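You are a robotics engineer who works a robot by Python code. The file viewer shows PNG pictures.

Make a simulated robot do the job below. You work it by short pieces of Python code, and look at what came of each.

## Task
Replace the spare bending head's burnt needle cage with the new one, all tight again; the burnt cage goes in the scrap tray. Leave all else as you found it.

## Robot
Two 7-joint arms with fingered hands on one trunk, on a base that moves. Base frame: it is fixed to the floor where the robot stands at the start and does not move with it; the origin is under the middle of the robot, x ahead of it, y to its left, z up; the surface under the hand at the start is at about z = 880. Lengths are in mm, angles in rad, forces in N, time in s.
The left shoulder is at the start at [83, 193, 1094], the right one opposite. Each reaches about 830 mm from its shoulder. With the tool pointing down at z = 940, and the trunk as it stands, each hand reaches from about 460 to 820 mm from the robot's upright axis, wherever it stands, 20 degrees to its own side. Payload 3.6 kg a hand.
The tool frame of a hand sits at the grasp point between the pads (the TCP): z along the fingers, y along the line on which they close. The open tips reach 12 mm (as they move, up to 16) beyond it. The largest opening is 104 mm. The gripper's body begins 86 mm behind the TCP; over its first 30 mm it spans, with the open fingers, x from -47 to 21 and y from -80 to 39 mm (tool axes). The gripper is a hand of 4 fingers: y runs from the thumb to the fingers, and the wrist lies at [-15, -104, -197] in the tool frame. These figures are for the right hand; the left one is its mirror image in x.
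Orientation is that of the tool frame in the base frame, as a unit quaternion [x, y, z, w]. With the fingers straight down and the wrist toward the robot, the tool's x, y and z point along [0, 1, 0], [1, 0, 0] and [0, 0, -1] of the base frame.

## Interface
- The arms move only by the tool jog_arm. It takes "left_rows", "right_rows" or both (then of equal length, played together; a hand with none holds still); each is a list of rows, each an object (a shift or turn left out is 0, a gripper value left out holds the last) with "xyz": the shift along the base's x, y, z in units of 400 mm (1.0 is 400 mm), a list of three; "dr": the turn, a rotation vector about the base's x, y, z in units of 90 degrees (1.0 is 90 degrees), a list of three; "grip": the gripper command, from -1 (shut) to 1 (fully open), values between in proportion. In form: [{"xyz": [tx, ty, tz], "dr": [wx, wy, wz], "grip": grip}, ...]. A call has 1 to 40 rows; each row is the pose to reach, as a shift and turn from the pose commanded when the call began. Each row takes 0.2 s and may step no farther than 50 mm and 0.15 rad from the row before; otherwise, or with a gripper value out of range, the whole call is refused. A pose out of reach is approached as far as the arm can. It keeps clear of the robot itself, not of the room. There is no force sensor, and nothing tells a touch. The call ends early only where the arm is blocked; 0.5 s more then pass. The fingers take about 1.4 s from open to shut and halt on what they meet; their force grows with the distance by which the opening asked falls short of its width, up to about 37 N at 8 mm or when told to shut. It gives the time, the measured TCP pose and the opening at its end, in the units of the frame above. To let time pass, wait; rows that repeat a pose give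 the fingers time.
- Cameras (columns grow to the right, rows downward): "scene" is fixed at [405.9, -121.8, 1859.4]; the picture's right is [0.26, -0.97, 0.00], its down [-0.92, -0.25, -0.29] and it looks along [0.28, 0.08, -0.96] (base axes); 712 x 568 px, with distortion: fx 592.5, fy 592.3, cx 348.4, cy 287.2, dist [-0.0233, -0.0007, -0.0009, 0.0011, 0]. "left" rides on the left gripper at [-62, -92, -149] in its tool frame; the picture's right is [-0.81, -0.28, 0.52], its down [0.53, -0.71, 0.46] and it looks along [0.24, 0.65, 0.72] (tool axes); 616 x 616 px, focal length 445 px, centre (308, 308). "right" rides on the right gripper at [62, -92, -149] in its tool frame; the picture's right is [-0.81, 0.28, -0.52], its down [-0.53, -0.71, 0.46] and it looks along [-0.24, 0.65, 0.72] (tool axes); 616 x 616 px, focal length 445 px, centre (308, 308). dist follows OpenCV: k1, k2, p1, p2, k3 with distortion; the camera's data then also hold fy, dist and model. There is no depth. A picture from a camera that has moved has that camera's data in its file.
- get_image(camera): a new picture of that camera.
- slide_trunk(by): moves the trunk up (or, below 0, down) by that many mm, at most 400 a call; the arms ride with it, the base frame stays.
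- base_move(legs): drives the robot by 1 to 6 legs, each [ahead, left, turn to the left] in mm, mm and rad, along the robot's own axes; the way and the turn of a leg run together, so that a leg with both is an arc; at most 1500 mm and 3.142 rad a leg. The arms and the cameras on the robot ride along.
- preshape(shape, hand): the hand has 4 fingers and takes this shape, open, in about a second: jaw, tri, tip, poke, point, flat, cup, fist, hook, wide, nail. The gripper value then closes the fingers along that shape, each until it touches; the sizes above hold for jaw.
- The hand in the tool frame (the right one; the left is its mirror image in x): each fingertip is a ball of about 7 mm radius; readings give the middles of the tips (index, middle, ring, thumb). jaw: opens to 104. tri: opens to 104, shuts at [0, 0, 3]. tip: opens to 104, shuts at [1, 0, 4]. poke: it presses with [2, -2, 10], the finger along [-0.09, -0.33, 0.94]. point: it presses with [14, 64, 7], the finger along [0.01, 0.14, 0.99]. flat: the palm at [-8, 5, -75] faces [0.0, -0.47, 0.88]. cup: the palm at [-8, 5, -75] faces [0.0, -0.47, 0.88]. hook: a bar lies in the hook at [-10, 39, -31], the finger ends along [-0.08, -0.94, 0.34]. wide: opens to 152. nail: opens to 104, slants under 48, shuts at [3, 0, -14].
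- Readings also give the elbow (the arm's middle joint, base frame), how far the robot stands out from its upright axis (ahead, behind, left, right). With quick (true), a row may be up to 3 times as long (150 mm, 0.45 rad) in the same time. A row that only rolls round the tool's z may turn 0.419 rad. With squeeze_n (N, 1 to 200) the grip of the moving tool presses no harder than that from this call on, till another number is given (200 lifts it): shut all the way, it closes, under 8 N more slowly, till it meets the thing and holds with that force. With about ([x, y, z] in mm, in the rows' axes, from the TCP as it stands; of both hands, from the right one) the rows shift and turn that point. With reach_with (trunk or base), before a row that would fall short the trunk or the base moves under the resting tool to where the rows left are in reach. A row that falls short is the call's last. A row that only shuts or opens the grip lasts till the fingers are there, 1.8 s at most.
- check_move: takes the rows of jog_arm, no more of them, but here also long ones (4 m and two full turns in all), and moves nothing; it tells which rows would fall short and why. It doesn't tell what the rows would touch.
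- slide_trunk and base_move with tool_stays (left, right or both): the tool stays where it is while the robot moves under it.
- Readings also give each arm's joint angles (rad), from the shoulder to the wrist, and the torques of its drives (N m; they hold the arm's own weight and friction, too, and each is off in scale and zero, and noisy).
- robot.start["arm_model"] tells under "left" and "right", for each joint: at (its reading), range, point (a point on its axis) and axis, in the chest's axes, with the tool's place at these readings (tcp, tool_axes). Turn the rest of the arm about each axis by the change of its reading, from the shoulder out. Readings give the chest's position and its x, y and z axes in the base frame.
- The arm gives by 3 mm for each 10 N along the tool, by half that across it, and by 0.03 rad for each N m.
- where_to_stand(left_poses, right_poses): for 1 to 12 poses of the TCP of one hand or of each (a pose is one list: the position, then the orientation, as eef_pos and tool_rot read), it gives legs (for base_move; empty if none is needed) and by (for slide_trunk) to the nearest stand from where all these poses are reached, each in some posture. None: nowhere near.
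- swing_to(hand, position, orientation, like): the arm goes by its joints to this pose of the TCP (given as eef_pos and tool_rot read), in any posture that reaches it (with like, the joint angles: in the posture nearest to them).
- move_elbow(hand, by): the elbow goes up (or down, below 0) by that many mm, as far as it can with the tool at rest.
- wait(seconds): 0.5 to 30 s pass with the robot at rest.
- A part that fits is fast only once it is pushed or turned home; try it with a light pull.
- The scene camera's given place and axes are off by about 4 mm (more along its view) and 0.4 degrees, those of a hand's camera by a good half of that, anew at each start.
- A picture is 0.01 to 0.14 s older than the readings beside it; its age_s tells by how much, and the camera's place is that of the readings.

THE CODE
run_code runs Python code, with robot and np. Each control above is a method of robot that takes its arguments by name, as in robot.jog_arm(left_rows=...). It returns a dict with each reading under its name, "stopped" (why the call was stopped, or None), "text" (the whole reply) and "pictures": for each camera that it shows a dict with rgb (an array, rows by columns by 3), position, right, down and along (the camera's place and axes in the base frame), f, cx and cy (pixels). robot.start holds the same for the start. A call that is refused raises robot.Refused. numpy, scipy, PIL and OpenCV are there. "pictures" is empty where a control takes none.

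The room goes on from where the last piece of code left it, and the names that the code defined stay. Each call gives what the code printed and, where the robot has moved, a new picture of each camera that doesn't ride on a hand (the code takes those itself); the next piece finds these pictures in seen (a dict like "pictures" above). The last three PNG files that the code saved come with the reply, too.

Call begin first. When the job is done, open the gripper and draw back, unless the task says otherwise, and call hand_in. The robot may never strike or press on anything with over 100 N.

Request:
begin()

```text
The code runs in /workdir/runs/start0.
t: 0.0
left_eef_pos: [487.1, 240.7, 1141.9]
left_tool_rot: [0.707, 0.707, 0.001, 0.0]
left_width: 104.0
left_shape: jaw
left_fingertips: [[-5.7, 58.1, 3.0], [10.7, 59.3, 4.0], [27.8, 59.6, -0.5], [-0.4, -59.0, 2.1]]
left_joint angles: [0.337, 2.238, 0.721, 1.922, 1.876, -1.189, 0.782]
left_joint torques: [8.27, 6.79, 5.61, -3.97, -0.47, 0.5, 0.06]
left_elbow: [149.9, 426.4, 1294.5]
right_eef_pos: [441.6, -161.2, 1192.1]
right_tool_rot: [0.707, 0.707, 0.0, 0.0]
right_width: 103.7
right_shape: jaw
right_fingertips: [[5.8, 58.6, 3.2], [-11.0, 59.5, 4.3], [-27.7, 59.4, -0.3], [1.2, -59.7, 2.1]]
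right_joint angles: [0.447, 2.44, 0.803, 1.929, -1.065, 1.229, -2.238]
right_joint torques: [5.43, 3.14, 5.31, -6.02, -0.32, -0.21, 0.14]
right_elbow: [134.4, -377.6, 1340.3]
trunk travel left (down, up): [-325.0, 211.0]
robot x, y, heading: [-1.9, -0.6, 0.003]
stands out: [563.0, 279.0, 505.0, 455.0]
chest position: [65.7, -0.0, 1104.7]
chest axes: [[0.8388, 0.0, -0.5444], [0.0, 1.0, 0.0], [0.5444, 0.0, 0.8388]]
at 0 s; pictures: scene
```

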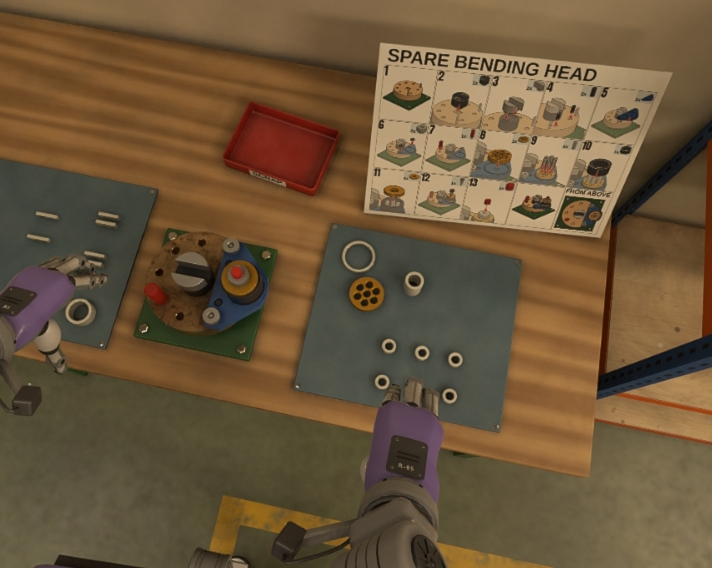

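```python
from PIL import Image
import json
print({k:(v if k not in('pictures',) else None) for k,v in robot.start.items()})
def save(p,name,scale=1,box=None):
    im=Image.fromarray(p['rgb'] if isinstance(p,dict) else p)
    if box: im=im.crop(box)
    if scale!=1: im=im.resize((int(im.width*scale),int(im.height*scale)),Image.LANCZOS)
    im.save(name)
r=robot.get_image(camera='scene'); print(r.keys())
p=r['pictures']['scene']
print({k:v for k,v in p.items() if k!='rgb'})
save(p,'a.png',4,(355,35,685,245))
l=robot.get_image(camera='left')['pictures']['left']; save(l,'l.png',1.5)
rr=robot.get_image(camera='right')['pictures']['right']; save(rr,'r.png',1.5)
```

```text
{'stopped': None, 'text': 't: 0.0\nleft_eef_pos: [487.1, 240.7, 1141.9]\nleft_tool_rot: [0.707, 0.707, 0.001, 0.0]\nleft_width: 104.0\nleft_shape: jaw\nleft_fingertips: [[-5.7, 58.1, 3.0], [10.7, 59.3, 4.0], [27.8, 59.6, -0.5], [-0.4, -59.0, 2.1]]\nleft_joint angles: [0.337, 2.238, 0.721, 1.922, 1.876, -1.189, 0.782]\nleft_joint torques: [8.27, 6.79, 5.61, -3.97, -0.47, 0.5, 0.06]\nleft_elbow: [149.9, 426.4, 1294.5]\nright_eef_pos: [441.6, -161.2, 1192.1]\nright_tool_rot: [0.707, 0.707, 0.0, 0.0]\nright_width: 103.7\nright_shape: jaw\nright_fingertips: [[5.8, 58.6, 3.2], [-11.0, 59.5, 4.3], [-27.7, 59.4, -0.3], [1.2, -59.7, 2.1]]\nright_joint angles: [0.447, 2.44, 0.803, 1.929, -1.065, 1.229, -2.238]\nright_joint torques: [5.43, 3.14, 5.31, -6.02, -0.32, -0.21, 0.14]\nright_elbow: [134.4, -377.6, 1340.3]\ntrunk travel left (down, up): [-325.0, 211.0]\nrobot x, y, heading: [-1.9, -0.6, 0.003]\nstands out: [563.0, 279.0, 505.0, 455.0]\nchest position: [65.7, -0.0, 1104.7]\nchest axes: [[0.8388, 0.0, -0.5444], [0.0, 1.0, 0.0], [0.5444, 0.0, 0.8388]]', 't': 0.0, 'left_eef_pos': [487.1, 240.7, 1141.9], 'left_tool_rot':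 [0.707, 0.707, 0.001, 0.0], 'left_width': 104.0, 'left_shape': 'jaw', 'left_fingertips': [[-5.7, 58.1, 3.0], [10.7, 59.3, 4.0], [27.8, 59.6, -0.5], [-0.4, -59.0, 2.1]], 'left_joint angles': [0.337, 2.238, 0.721, 1.922, 1.876, -1.189, 0.782], 'left_joint torques': [8.27, 6.79, 5.61, -3.97, -0.47, 0.5, 0.06], 'left_elbow': [149.9, 426.4, 1294.5], 'right_eef_pos': [441.6, -161.2, 1192.1], 'right_tool_rot': [0.707, 0.707, 0.0, 0.0], 'right_width': 103.7, 'right_shape': 'jaw', 'right_fingertips': [[5.8, 58.6, 3.2], [-11.0, 59.5, 4.3], [-27.7, 59.4, -0.3], [1.2, -59.7, 2.1]], 'right_joint angles': [0.447, 2.44, 0.803, 1.929, -1.065, 1.229, -2.238], 'right_joint torques': [5.43, 3.14, 5.31, -6.02, -0.32, -0.21, 0.14], 'right_elbow': [134.4, -377.6, 1340.3], 'trunk travel left (down, up)': [-325.0, 211.0], 'robot x, y, heading': [-1.9, -0.6, 0.003], 'stands out': [563.0, 279.0, 505.0, 455.0], 'chest position': [65.7, -0.0, 1104.7], 'chest axes': [[0.8388, 0.0, -0.5444], [0.0, 1.0, 0.0], [0.5444, 0.0, 0.8388]], 'pictures': None, 'arm_model': {'left': {'at': [0.33615, 2.23699, 0.7203, 1.92196, 1.87658, -1.18874, 0.78208], 'range': [[-1.15192, 2.96706], [-0.40143, 2.56563], [-2.56563, 2.56563], [0.03491, 2.51327], [-2.86234, 2.86234], [-2.00713, 2.00713], [-3.00197, 3.00197]], 'point': [[20.0, 124.6, 0.0], [20.0, 192.6, 0.0], [0.9, 266.2, 54.6], [-27.9, 426.0, 203.5], [25.0, 383.2, 272.2], [137.7, 255.3, 368.5], [189.4, 255.3, 349.7]], 'axis': [[0.0, -1.0, 0.0], [0.944, 0.0, 0.3299], [0.2039, -0.7861, -0.5835], [0.8176, 0.4646, -0.3403], [-0.5758, 0.6532, -0.4917], [-0.2403, -0.7101, -0.6619], [-0.9398, -0.0005, 0.3417]], 'slides': [False, False, False, False, False, False, False], 'tcp': [332.8, 240.4, 260.1], 'tool_axes': [[-0.0008, 1.0, -0.0006], [0.8385, 0.001, 0.5449], [0.5449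, -0.0001, -0.8385]]}, 'right': {'at': [0.44611, 2.44067, 0.80372, 1.92772, -1.06395, 1.22819, -2.23699], 'range': [[-1.15192, 2.96706], [-0.40143, 2.56563], [-2.56563, 2.56563], [0.03491, 2.51327], [-2.86234, 2.86234], [-2.00713, 2.00713], [-3.00197, 3.00197]], 'point': [[20.0, -124.6, 0.0], [20.0, -192.6, 0.0], [-10.9, -253.0, 64.5], [-70.4, -377.8, 236.0], [-27.7, -321.5, 302.0], [73.0, -176.5, 386.7], [124.7, -176.4, 367.9]], 'axis': [[0.0, -1.0, 0.0], [-0.9022, 0.0, -0.4314], [-0.3297, -0.645, 0.6894], [-0.8426, 0.5304, 0.0933], [0.5142, 0.7408, 0.4321], [-0.2691, 0.6178, -0.7389], [0.9398, 0.0005, -0.3418]], 'slides': [False, False, False, False, False, False, False], 'tcp': [268.0, -161.4, 278.2], 'tool_axes': [[-0.0006, 1.0, -0.0001], [0.8386, 0.0006, 0.5448], [0.5448, 0.0002, -0.8386]]}}}
dict_keys(['stopped', 'text', 'taken', 'pictures'])
{'position': array([ 405.9, -121.8, 1859.4]), 'right': array([ 0.2607, -0.9654,  0.    ]), 'down': array([-0.9244, -0.2496, -0.2884]), 'along': array([ 0.2784,  0.0752, -0.9575]), 'f': 592.5, 'cx': 348.4, 'cy': 287.2, 'fy': 592.3, 'dist': array([-0.0233, -0.0007, -0.0009,  0.0011,  0.    ]), 'model': 'radial', 'age_s': 0.081}
at 0 s; pictures: a.png, l.png, r.png
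```

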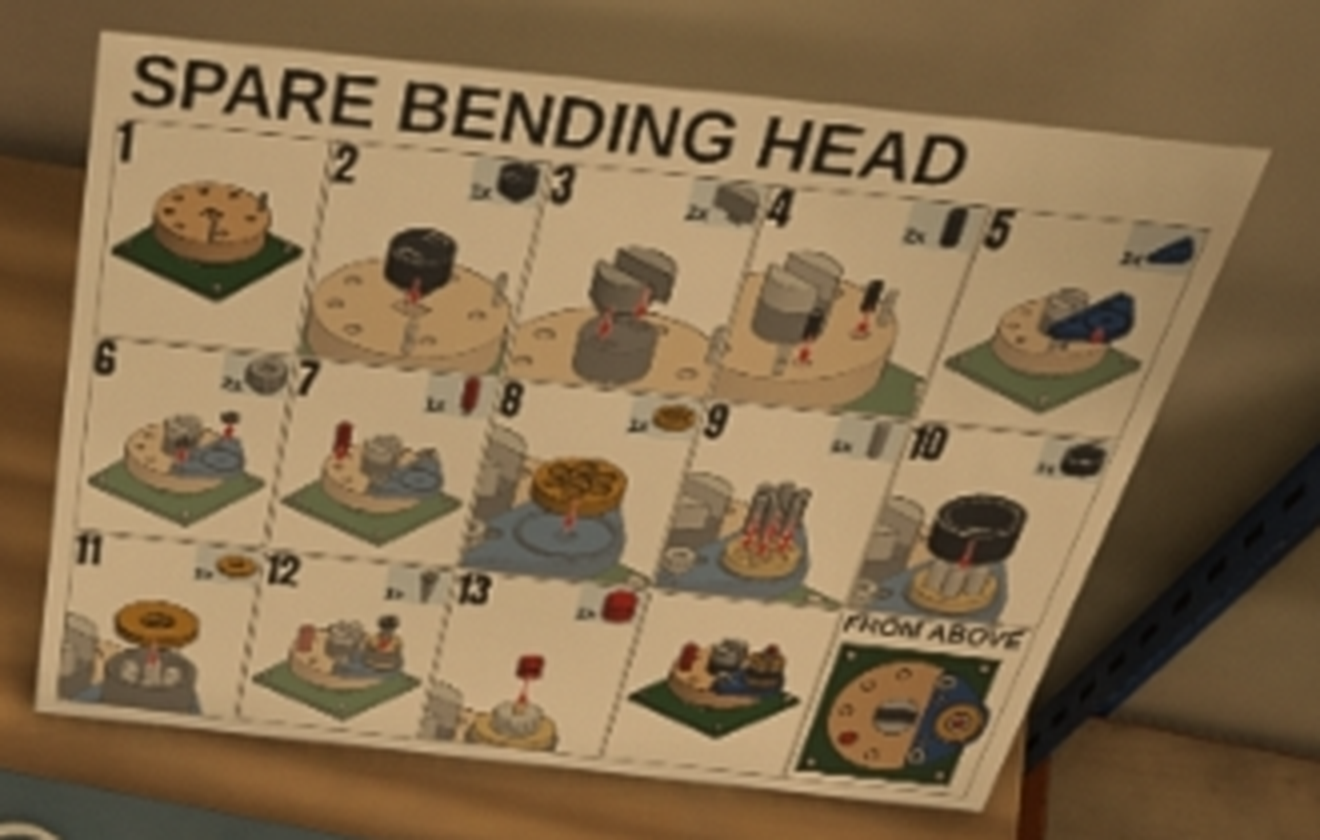

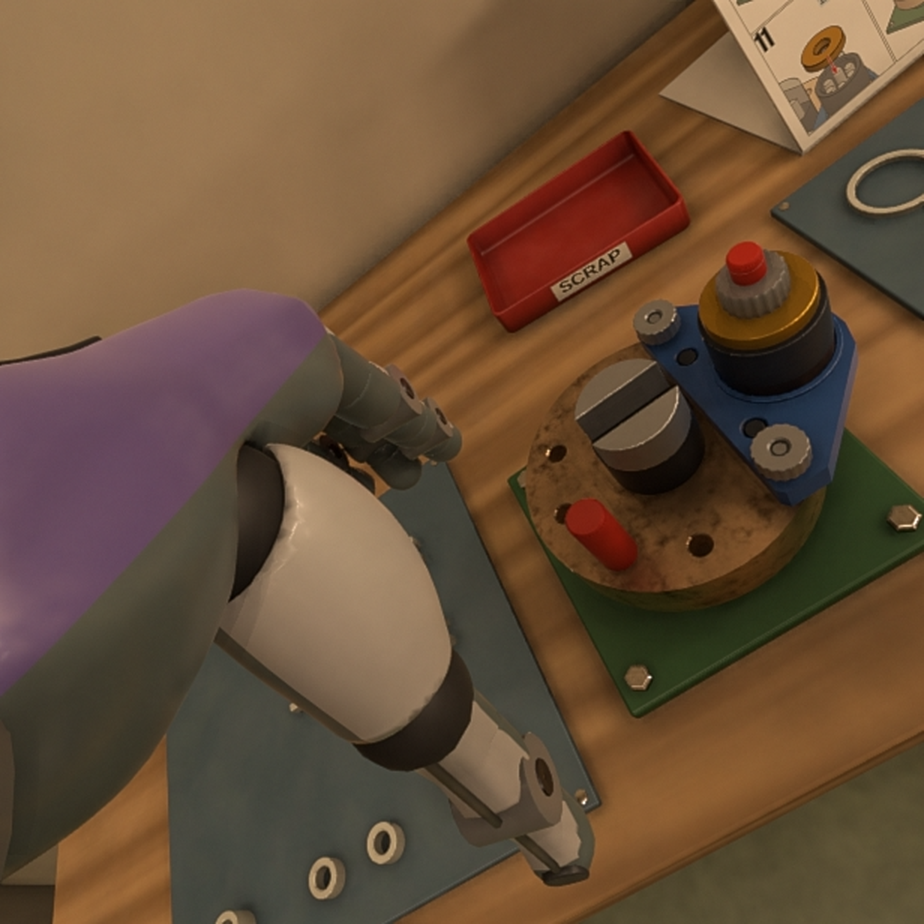

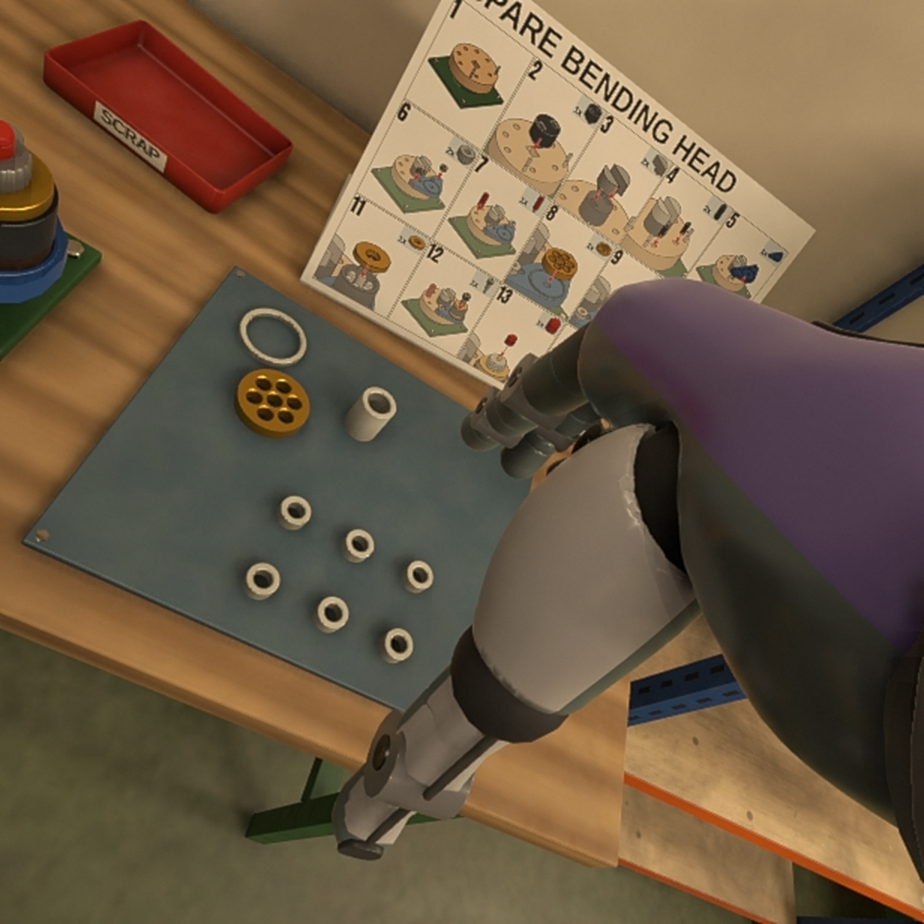

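```python
save(p,'a.png',6,(120,210,290,370))
save(p,'b.png',5,(285,210,535,440))
save(p,'c.png',5,(0,140,180,380))
print({k:v for k,v in l.items() if k!='rgb'})
print({k:v for k,v in rr.items() if k!='rgb'})
```

```text
{'position': array([ 395.2,  179.9, 1289.9]), 'right': array([-0.2749, -0.8101, -0.5179]), 'down': array([-0.7121,  0.5335, -0.4563]), 'along': array([ 0.6459,  0.2434, -0.7235]), 'f': 445.2, 'cx': 308.0, 'cy': 308.0, 'age_s': 0.046}
{'position': array([ 350.,  -99., 1341.]), 'right': array([ 0.2748, -0.8099,  0.5182]), 'down': array([-0.7121, -0.5335, -0.4564]), 'along': array([ 0.6461, -0.2436, -0.7233]), 'f': 445.2, 'cx': 308.0, 'cy': 308.0, 'age_s': 0.02}
at 0 s; pictures: a.png, b.png, c.png
```

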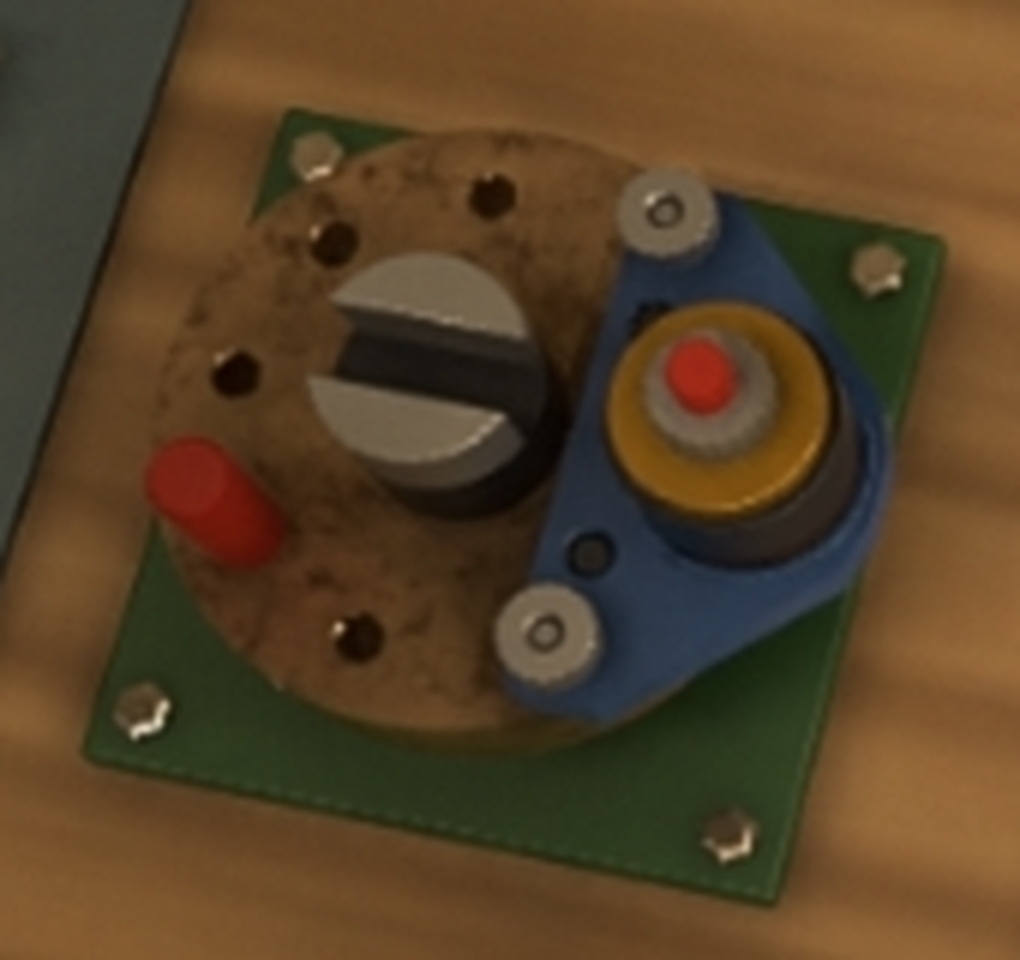

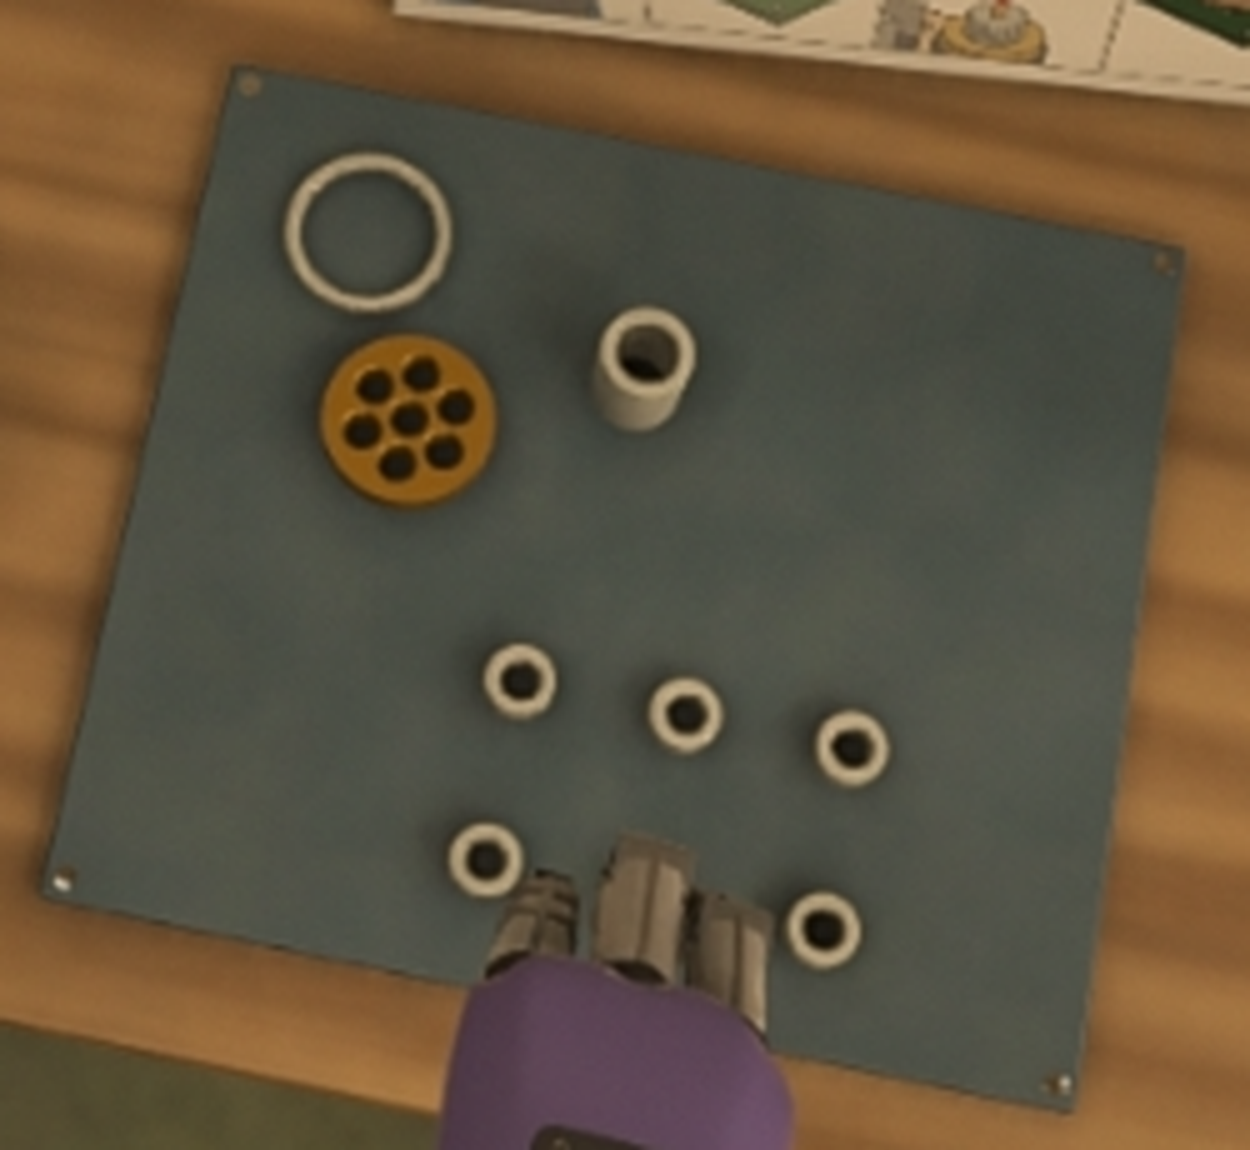

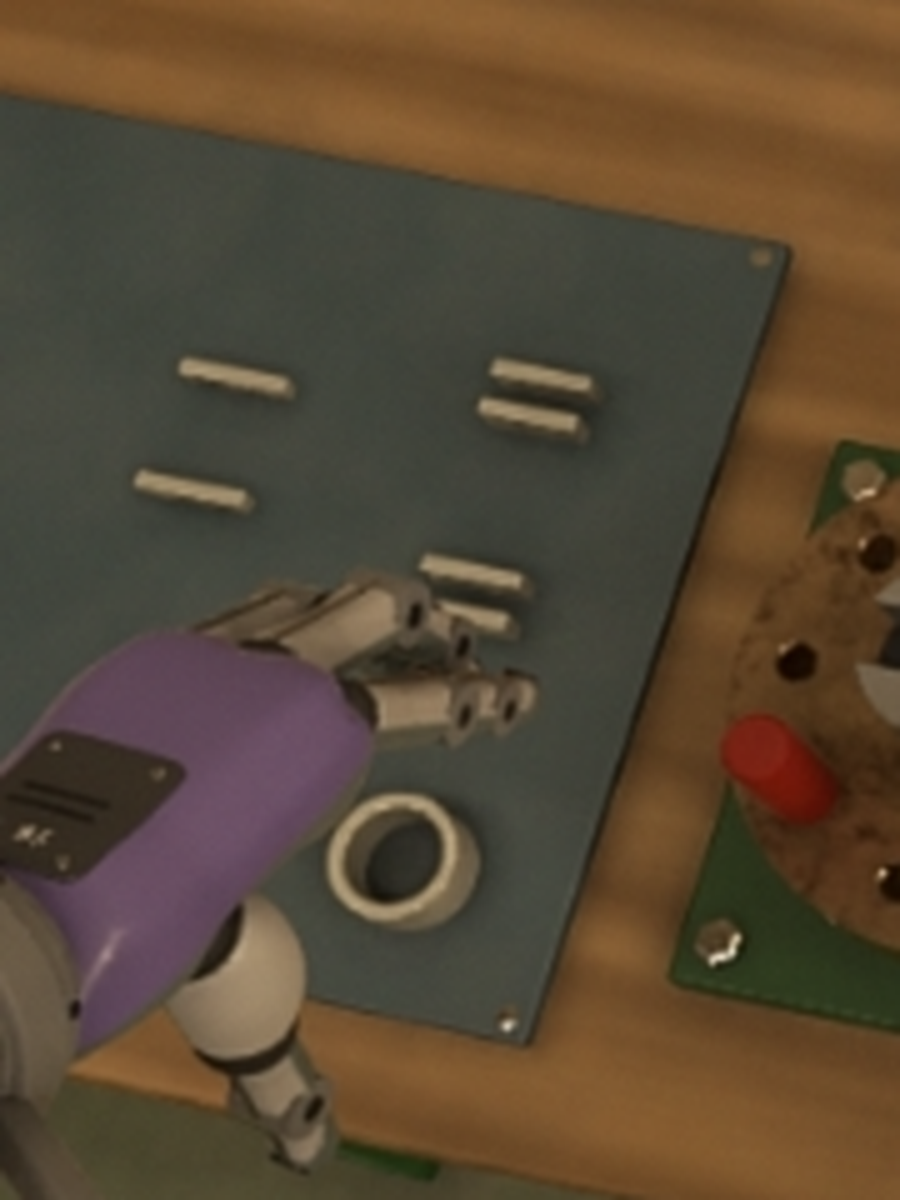

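```python
import cv2, time, pickle
from scipy.spatial.transform import Rotation as Rot, Slerp
from scipy.optimize import least_squares
np.set_printoptions(precision=2,suppress=True,linewidth=160)
def Rcam(p): 
    M=np.array([p['right'],p['down'],p['along']]).T
    u,s,vt=np.linalg.svd(M); return u@vt
def Kd(p):
    K=np.array([[p['f'],0,p['cx']],[0,p.get('fy',p['f']),p['cy']],[0,0,1.]])
    d=np.array(p.get('dist',np.zeros(5)),float); return K,d
def ray(p,uv):
    K,d=Kd(p)
    n=cv2.undistortPoints(np.array(uv,float).reshape(-1,1,2),K,d).reshape(-1,2)
    v=np.c_[n,np.ones(len(n))]@Rcam(p).T
    v/=np.linalg.norm(v,axis=1)[:,None]
    return v[0] if np.ndim(uv)==1 else v
def onz(p,uv,z):
    v=ray(p,uv); o=np.array(p['position'])
    if v.ndim==1: return o+v*(z-o[2])/v[2]
    return o+v*((z-o[2])/v[:,2])[:,None]
def proj(p,X):
    X=np.array(X,float); one=X.ndim==1
    Xc=(X.reshape(-1,3)-p['position'])@Rcam(p)
    K,d=Kd(p)
    uv=cv2.projectPoints(Xc.reshape(-1,1,3),np.zeros(3),np.zeros(3),K,d)[0].reshape(-1,2)
    return uv[0] if one else uv
def tri(obs):
    A=np.zeros((3,3));b=np.zeros(3)
    for p,uv in obs:
        v=ray(p,uv);M=np.eye(3)-np.outer(v,v);A+=M;b+=M@p['position']
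    X=np.linalg.solve(A,b)
    return X,[np.round(proj(p,X)-uv,1) for p,uv in obs]
sc0=p; l0=l; r0=rr
def s(box,k,u,v): return (box[0]+(u+.5)/k-.5, box[1]+(v+.5)/k-.5)
B=(120,210);C=(285,210)
print('cap',tri([(sc0,s(B,6,697,371)),(l0,s((0,0),1.5,745,255))]))
print('screw1',tri([(sc0,s(B,6,545,633)),(l0,s((0,0),1.5,781,448))]))
print('screw2',tri([(sc0,s(B,6,664,210)),(l0,s((0,0),1.5,655,317))]))
print('redpin',tri([(sc0,s(B,6,186,475)),(l0,s((0,0),1.5,585,517))]))
print('bolt',tri([(sc0,s(B,6,143,710)),(l0,s((0,0),1.5,638,677))]))
print('bolt',tri([(sc0,s(B,6,730,835)),(l0,s((0,0),1.5,904,517))]))
print('cage',tri([(sc0,s(C,5,409,419)),(r0,s((0,0),1.5,273,399))]))
print('ring',tri([(sc0,s(C,5,368,232)),(r0,s((0,0),1.5,273,336))]))
print('tall',tri([(sc0,s(C,5,647,354)),(r0,s((0,0),1.5,378,403))]))
for a,b in [((520,680),(295,510)),((686,714),(359,544)),((852,748),(420,575)),((486,860),(262,579)),((823,930),(399,644))]:
    print('cup',tri([(sc0,s(C,5,*a)),(r0,s((0,0),1.5,*b))]))
print('matcorner',tri([(sc0,s(C,5,63,881)),(r0,s((0,0),1.5,41,536))]))
print('matcorner',tri([(sc0,s(C,5,249,83)),(r0,s((0,0),1.5,239,272))]))
for uv in [(250,102),(341,131),(317,194),(223,158),(365,213),(601,238),(380,43),(80,312),(591,476),(0,355)]:
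    print(uv,onz(sc0,uv,880))
```

```text
cap (array([ 619.8 ,  102.38, 1052.21]), [array([0.7, 1.2]), array([-3.1, -0.4])])
screw1 (array([559.05, 133.63, 995.88]), [array([0.5, 1.2]), array([-2.9, -0.9])])
screw2 (array([675.41, 140.74, 991.95]), [array([1. , 1.4]), array([-3.1, -0.3])])
redpin (array([ 570.85,  227.  , 1013.15]), [array([1.3, 1.4]), array([-3.9, -0.5])])
bolt (array([524.18, 255.97, 917.06]), [array([0.6, 0.9]), array([-2.1, -0.8])])
bolt (array([535.68,  93.96, 908.27]), [array([0. , 0.1]), array([-0.3, -0.1])])
cage (array([678.16, -79.71, 914.13]), [array([0.3, 0.1]), array([-0.4, -0.2])])
ring (array([742.06, -49.49, 903.73]), [array([0.6, 0.1]), array([-0.8, -0.5])])
tall (array([ 712.56, -149.58,  938.89]), [array([-0., -0.]), array([0., 0.])])
cup (array([ 601.52, -136.38,  917.88]), [array([0.2, 0.1]), array([-0.2, -0.2])])
cup (array([ 605.14, -190.08,  916.3 ]), [array([-0.2, -0.1]), array([0.2, 0.2])])
cup (array([ 608.36, -243.5 ,  917.03]), [array([-0.4, -0.4]), array([0.4, 0.6])])
cup (array([ 541.81, -139.82,  922.56]), [array([0.1, 0.1]), array([-0.2, -0.2])])
cup (array([ 548.94, -246.13,  921.21]), [array([-0.5, -0.6]), array([0.6, 1. ])])
matcorner (array([502.52, -14.73, 912.88]), [array([ 2.1, -0. ]), array([-4.2, -1.2])])
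matcorner (array([786.37,   5.28, 899.1 ]), [array([0.6, 0.1]), array([-0.7, -0.4])])
(250, 102) [998.54 233.24 880.  ]
(341, 131) [982.78  48.47 880.  ]
(317, 194) [846.24  56.12 880.  ]
(223, 158) [871.37 244.6  880.  ]
(365, 213) [832.7  -37.37 880.  ]
(601, 238) [ 895.6  -454.18  880.  ]
(380, 43) [1193.98   26.5   880.  ]
(80, 312) [527.54 388.07 880.  ]
(591, 476) [ 488.95 -497.06  880.  ]
(0, 355) [421.94 491.12 880.  ]
at 0 s; pictures: none, as the robot has not moved
```

```python
S=dict(robot.start)
CMD={h:[np.array(S[h+'_eef_pos']),Rot.from_quat(S[h+'_tool_rot'])] for h in('left','right')}
R0=Rot.from_matrix(np.array([[0,1,0],[1,0,0],[0,0,-1.]]).T)
def upd(r):
    global S
    if 'right_eef_pos' in r or 'left_eef_pos' in r: S={**S,**{k:v for k,v in r.items() if k!='pictures'}}
    if r.get('stopped'): print('STOPPED:',r['stopped'])
    return r
def P(h='right'): return np.array(S[h+'_eef_pos'])
def Q(h='right'): return Rot.from_quat(S[h+'_tool_rot'])
def Rz(deg): return Rot.from_rotvec([0,0,np.radians(deg)])
def Rx(deg): return Rot.from_rotvec([np.radians(deg),0,0])
def Ry(deg): return Rot.from_rotvec([0,np.radians(deg),0])
def mkrows(h,wps,step=40,astep=0.12):
    p0,q0=CMD[h]; pa,qa=p0,q0; rows=[]
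    for wp in wps:
        pb=np.array(wp[0],float) if wp[0] is not None else pa
        qb=wp[1] if len(wp)>1 and wp[1] is not None else qa
        g=wp[2] if len(wp)>2 else None
        rv=(qb*qa.inv()).as_rotvec()
        n=max(1,int(np.ceil(max(np.linalg.norm(pb-pa)/step,np.linalg.norm(rv)/astep)-1e-9)))
        for i in range(1,n+1):
            pp=pa+(pb-pa)*i/n; qq=Rot.from_rotvec(rv*i/n)*qa
            rows.append((pp,qq,g))
        pa,qa=pb,qb
    return rows
def fmt(h,rows):
    p0,q0=CMD[h]; out=[]
    for pp,qq,g in rows:
        d={'xyz':((pp-p0)/400).tolist(),'dr':((qq*q0.inv()).as_rotvec()/(np.pi/2)).tolist()}
        if g is not None: d['grip']=float(g)
        out.append(d)
    return out
def play(h,rows,**kw):
    r=None
    while rows:
        n=min(40,len(rows))
        while n>1 and max(np.linalg.norm((q*CMD[h][1].inv()).as_rotvec()) for _,q,_ in rows[:n])>2.9: n-=1
        part,rows=rows[:n],rows[n:]
        r=upd(robot.jog_arm(**{h+'_rows':fmt(h,part)},**kw))
        if r.get('stopped'):
            CMD[h]=[P(h),Q(h)]; return r
        CMD[h]=[part[-1][0],part[-1][1]]
    return r
def go(h,pos=None,q=None,g=None,step=40,astep=0.12,**kw):
    return play(h,mkrows(h,[(pos,q,g)],step,astep),**kw)
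def rep(h='right'):
    e=(Q(h)*CMD[h][1].inv()).as_rotvec()
    print(h,'pos',P(h),'err',P(h)-CMD[h][0],'rot err(deg)',np.degrees(e),'w',S[h+'_width'],'J',np.array(S[h+'_joint angles']),'t',S['t'])
def chk(h,wps):
    rows=[(np.array(p,float),q,None) for p,q in wps]
    return robot.check_move(**{h+'_rows':fmt(h,rows)})['text']
PICS=[]
def pic(cam):
    p=robot.get_image(camera=cam)['pictures'][cam]; p=dict(p); p['cam']=cam
    if cam!='scene': p['tcp']=P(cam); p['q']=Q(cam).as_quat()
    p['id']=len(PICS); PICS.append(p); return p
r=go('right',[600,-200,1130],Rz(20)*R0)
print(r['text']); print(r['pictures'].keys()); rep()
p=pic('right'); save(p,'r.png',2)
```

```text
t: 2.1
left_eef_pos: [487.0, 240.7, 1142.0]
left_tool_rot: [0.707, 0.707, 0.001, 0.0]
left_width: 104.0
left_shape: jaw
left_fingertips: [[-5.7, 58.1, 3.0], [10.7, 59.3, 4.0], [27.8, 59.6, -0.5], [-0.4, -59.0, 2.1]]
left_joint angles: [0.337, 2.238, 0.721, 1.922, 1.878, -1.189, 0.782]
left_joint torques: [8.09, 6.75, 5.85, -3.94, -0.5, 0.44, 0.05]
left_elbow: [149.9, 426.4, 1294.5]
right_eef_pos: [602.3, -195.5, 1128.7]
right_tool_rot: [0.573, 0.819, 0.002, 0.001]
right_width: 103.7
right_shape: jaw
right_fingertips: [[5.8, 58.6, 3.2], [-11.0, 59.5, 4.3], [-27.7, 59.4, -0.3], [1.2, -59.7, 2.1]]
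right_joint angles: [-0.145, 2.41, 1.005, 1.454, -1.145, 1.073, -2.878]
right_joint torques: [9.53, 3.31, 8.31, -3.85, 0.01, -0.41, 0.11]
right_elbow: [262.4, -382.6, 1271.2]
right joints allow a turn about the tool's z of: [0.873, 0.0]
trunk travel left (down, up): [-325.0, 211.0]
robot x, y, heading: [-1.9, -0.6, 0.003]
stands out: [680.0, 279.0, 505.0, 460.0]
chest position: [65.6, -0.0, 1104.5]
chest axes: [[0.8388, 0.0, -0.5445], [0.0, 1.0, 0.0], [0.5445, 0.0, 0.8388]]
dict_keys([])
right pos [ 602.3 -195.5 1128.7] err [ 2.3  4.5 -1.3] rot err(deg) [ 0.12 -0.23  0.04] w 103.7 J [-0.14  2.41  1.    1.45 -1.15  1.07 -2.88] t 2.1
at 2 s; pictures: scene, r.png
```

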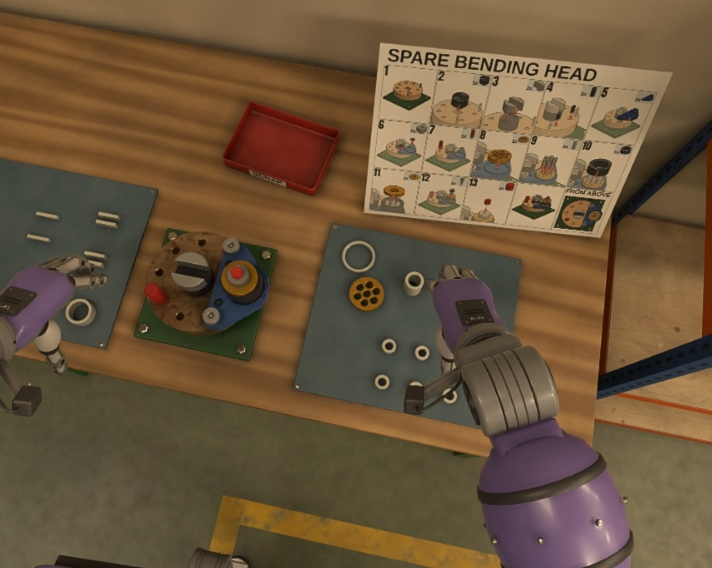

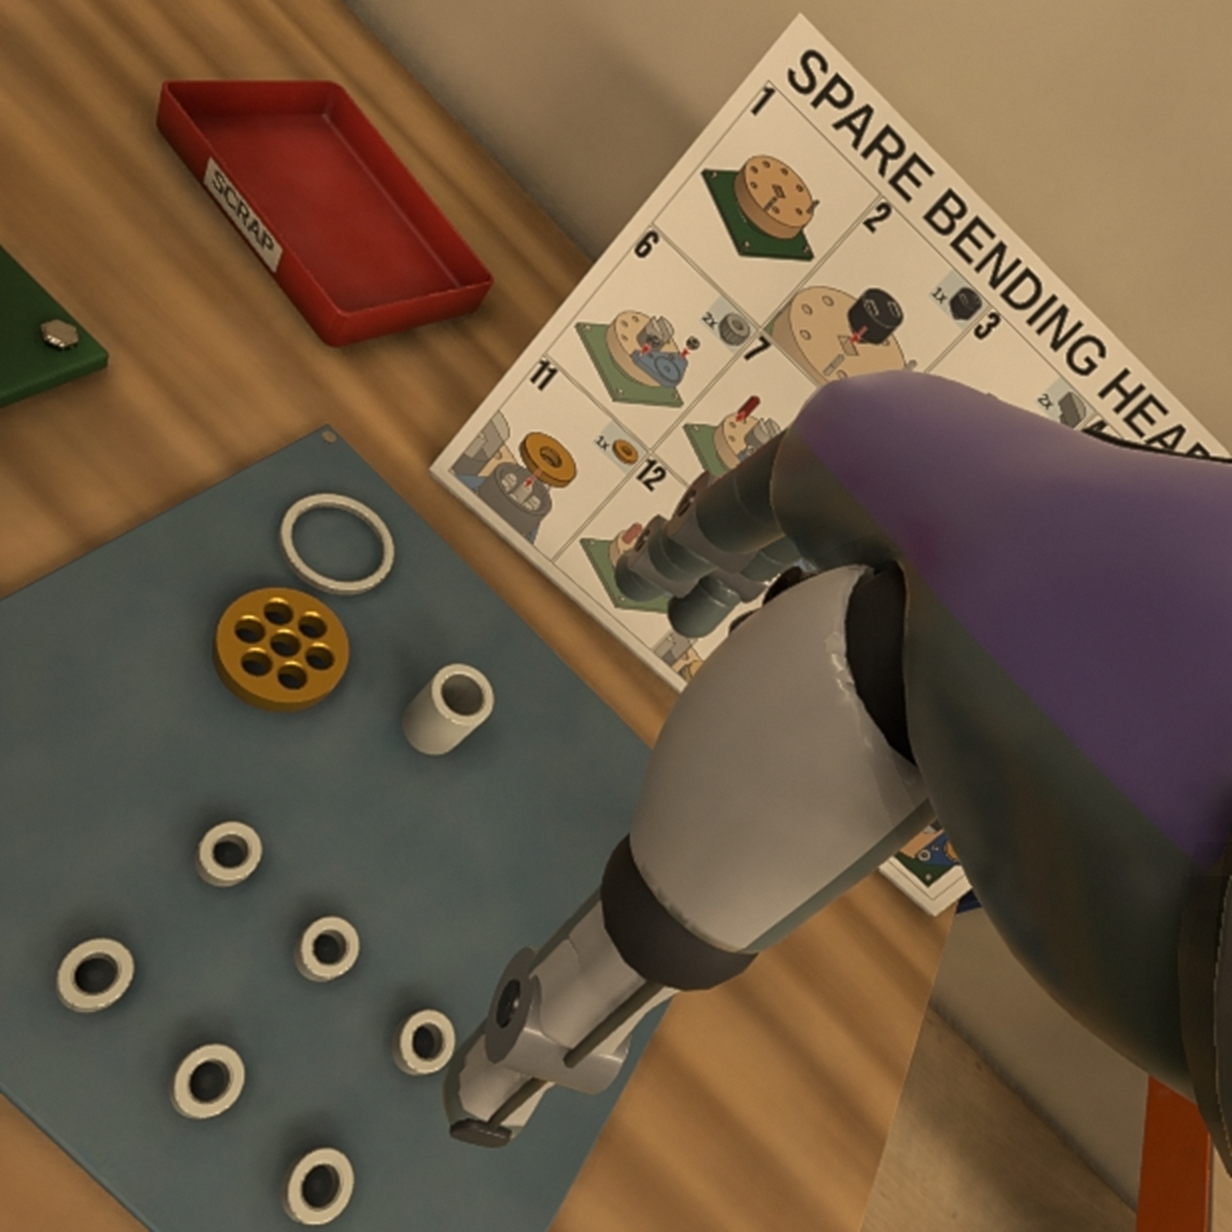

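```python
r=go('right',[660,-330,1090],Ry(-10)*Rz(-15)*R0); rep()
p=pic('right'); save(p,'r.png',2)
```

```text
right pos [ 660.3 -327.  1087.2] err [ 0.3  3.  -2.8] rot err(deg) [-0.14 -0.21  0.22] w 103.7 J [-0.12  2.34  0.74  1.46 -1.56  0.9  -2.26] t 4.1
at 4 s; pictures: scene, r.png
```

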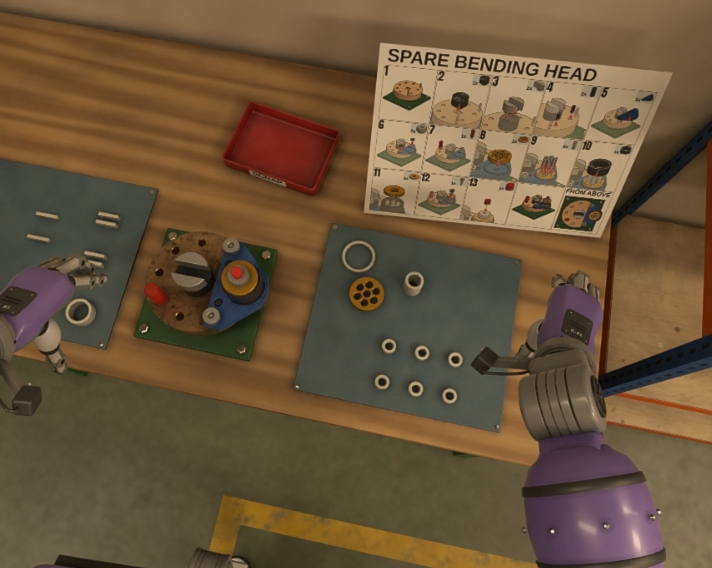

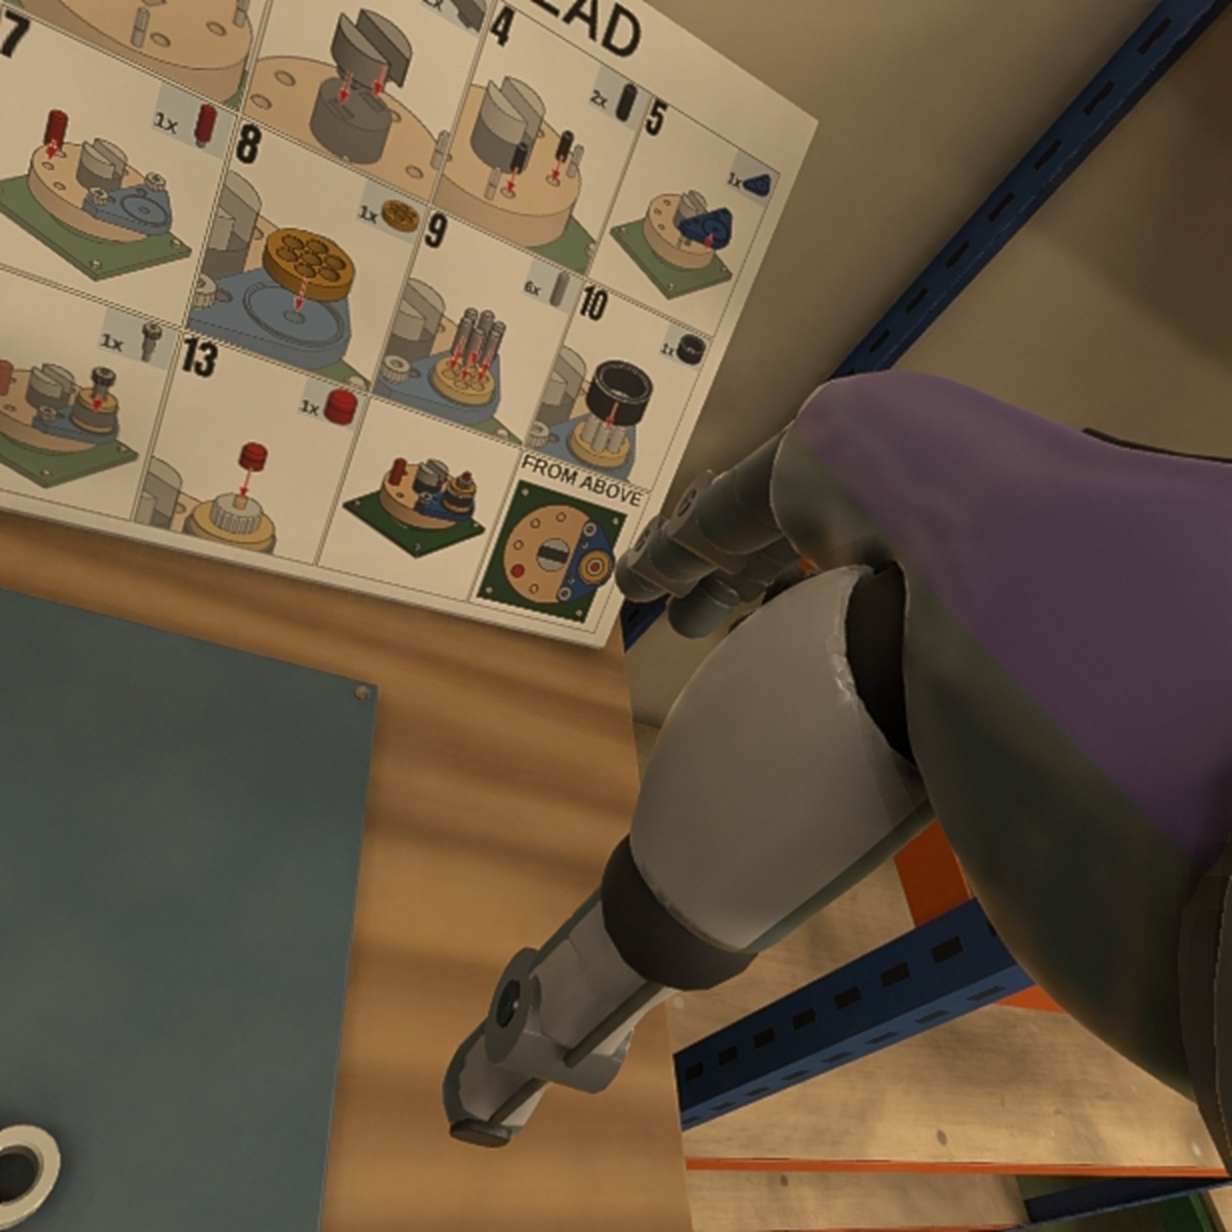

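```python
save(p,'a.png',4,(0,50,330,320))
r=go('right',[680,-200,1070],Ry(-10)*Rz(-15)*R0); rep()
p=pic('right'); save(p,'r.png',2); save(p,'b.png',4,(0,50,330,320))
```

```text
right pos [ 679.  -199.9 1069.7] err [-1.   0.1 -0.3] rot err(deg) [-0.28 -0.03  0.21] w 103.7 J [-0.33  2.52  1.02  1.48 -1.75  1.06 -1.96] t 5.4
at 5 s; pictures: scene, a.png, r.png, b.png
```

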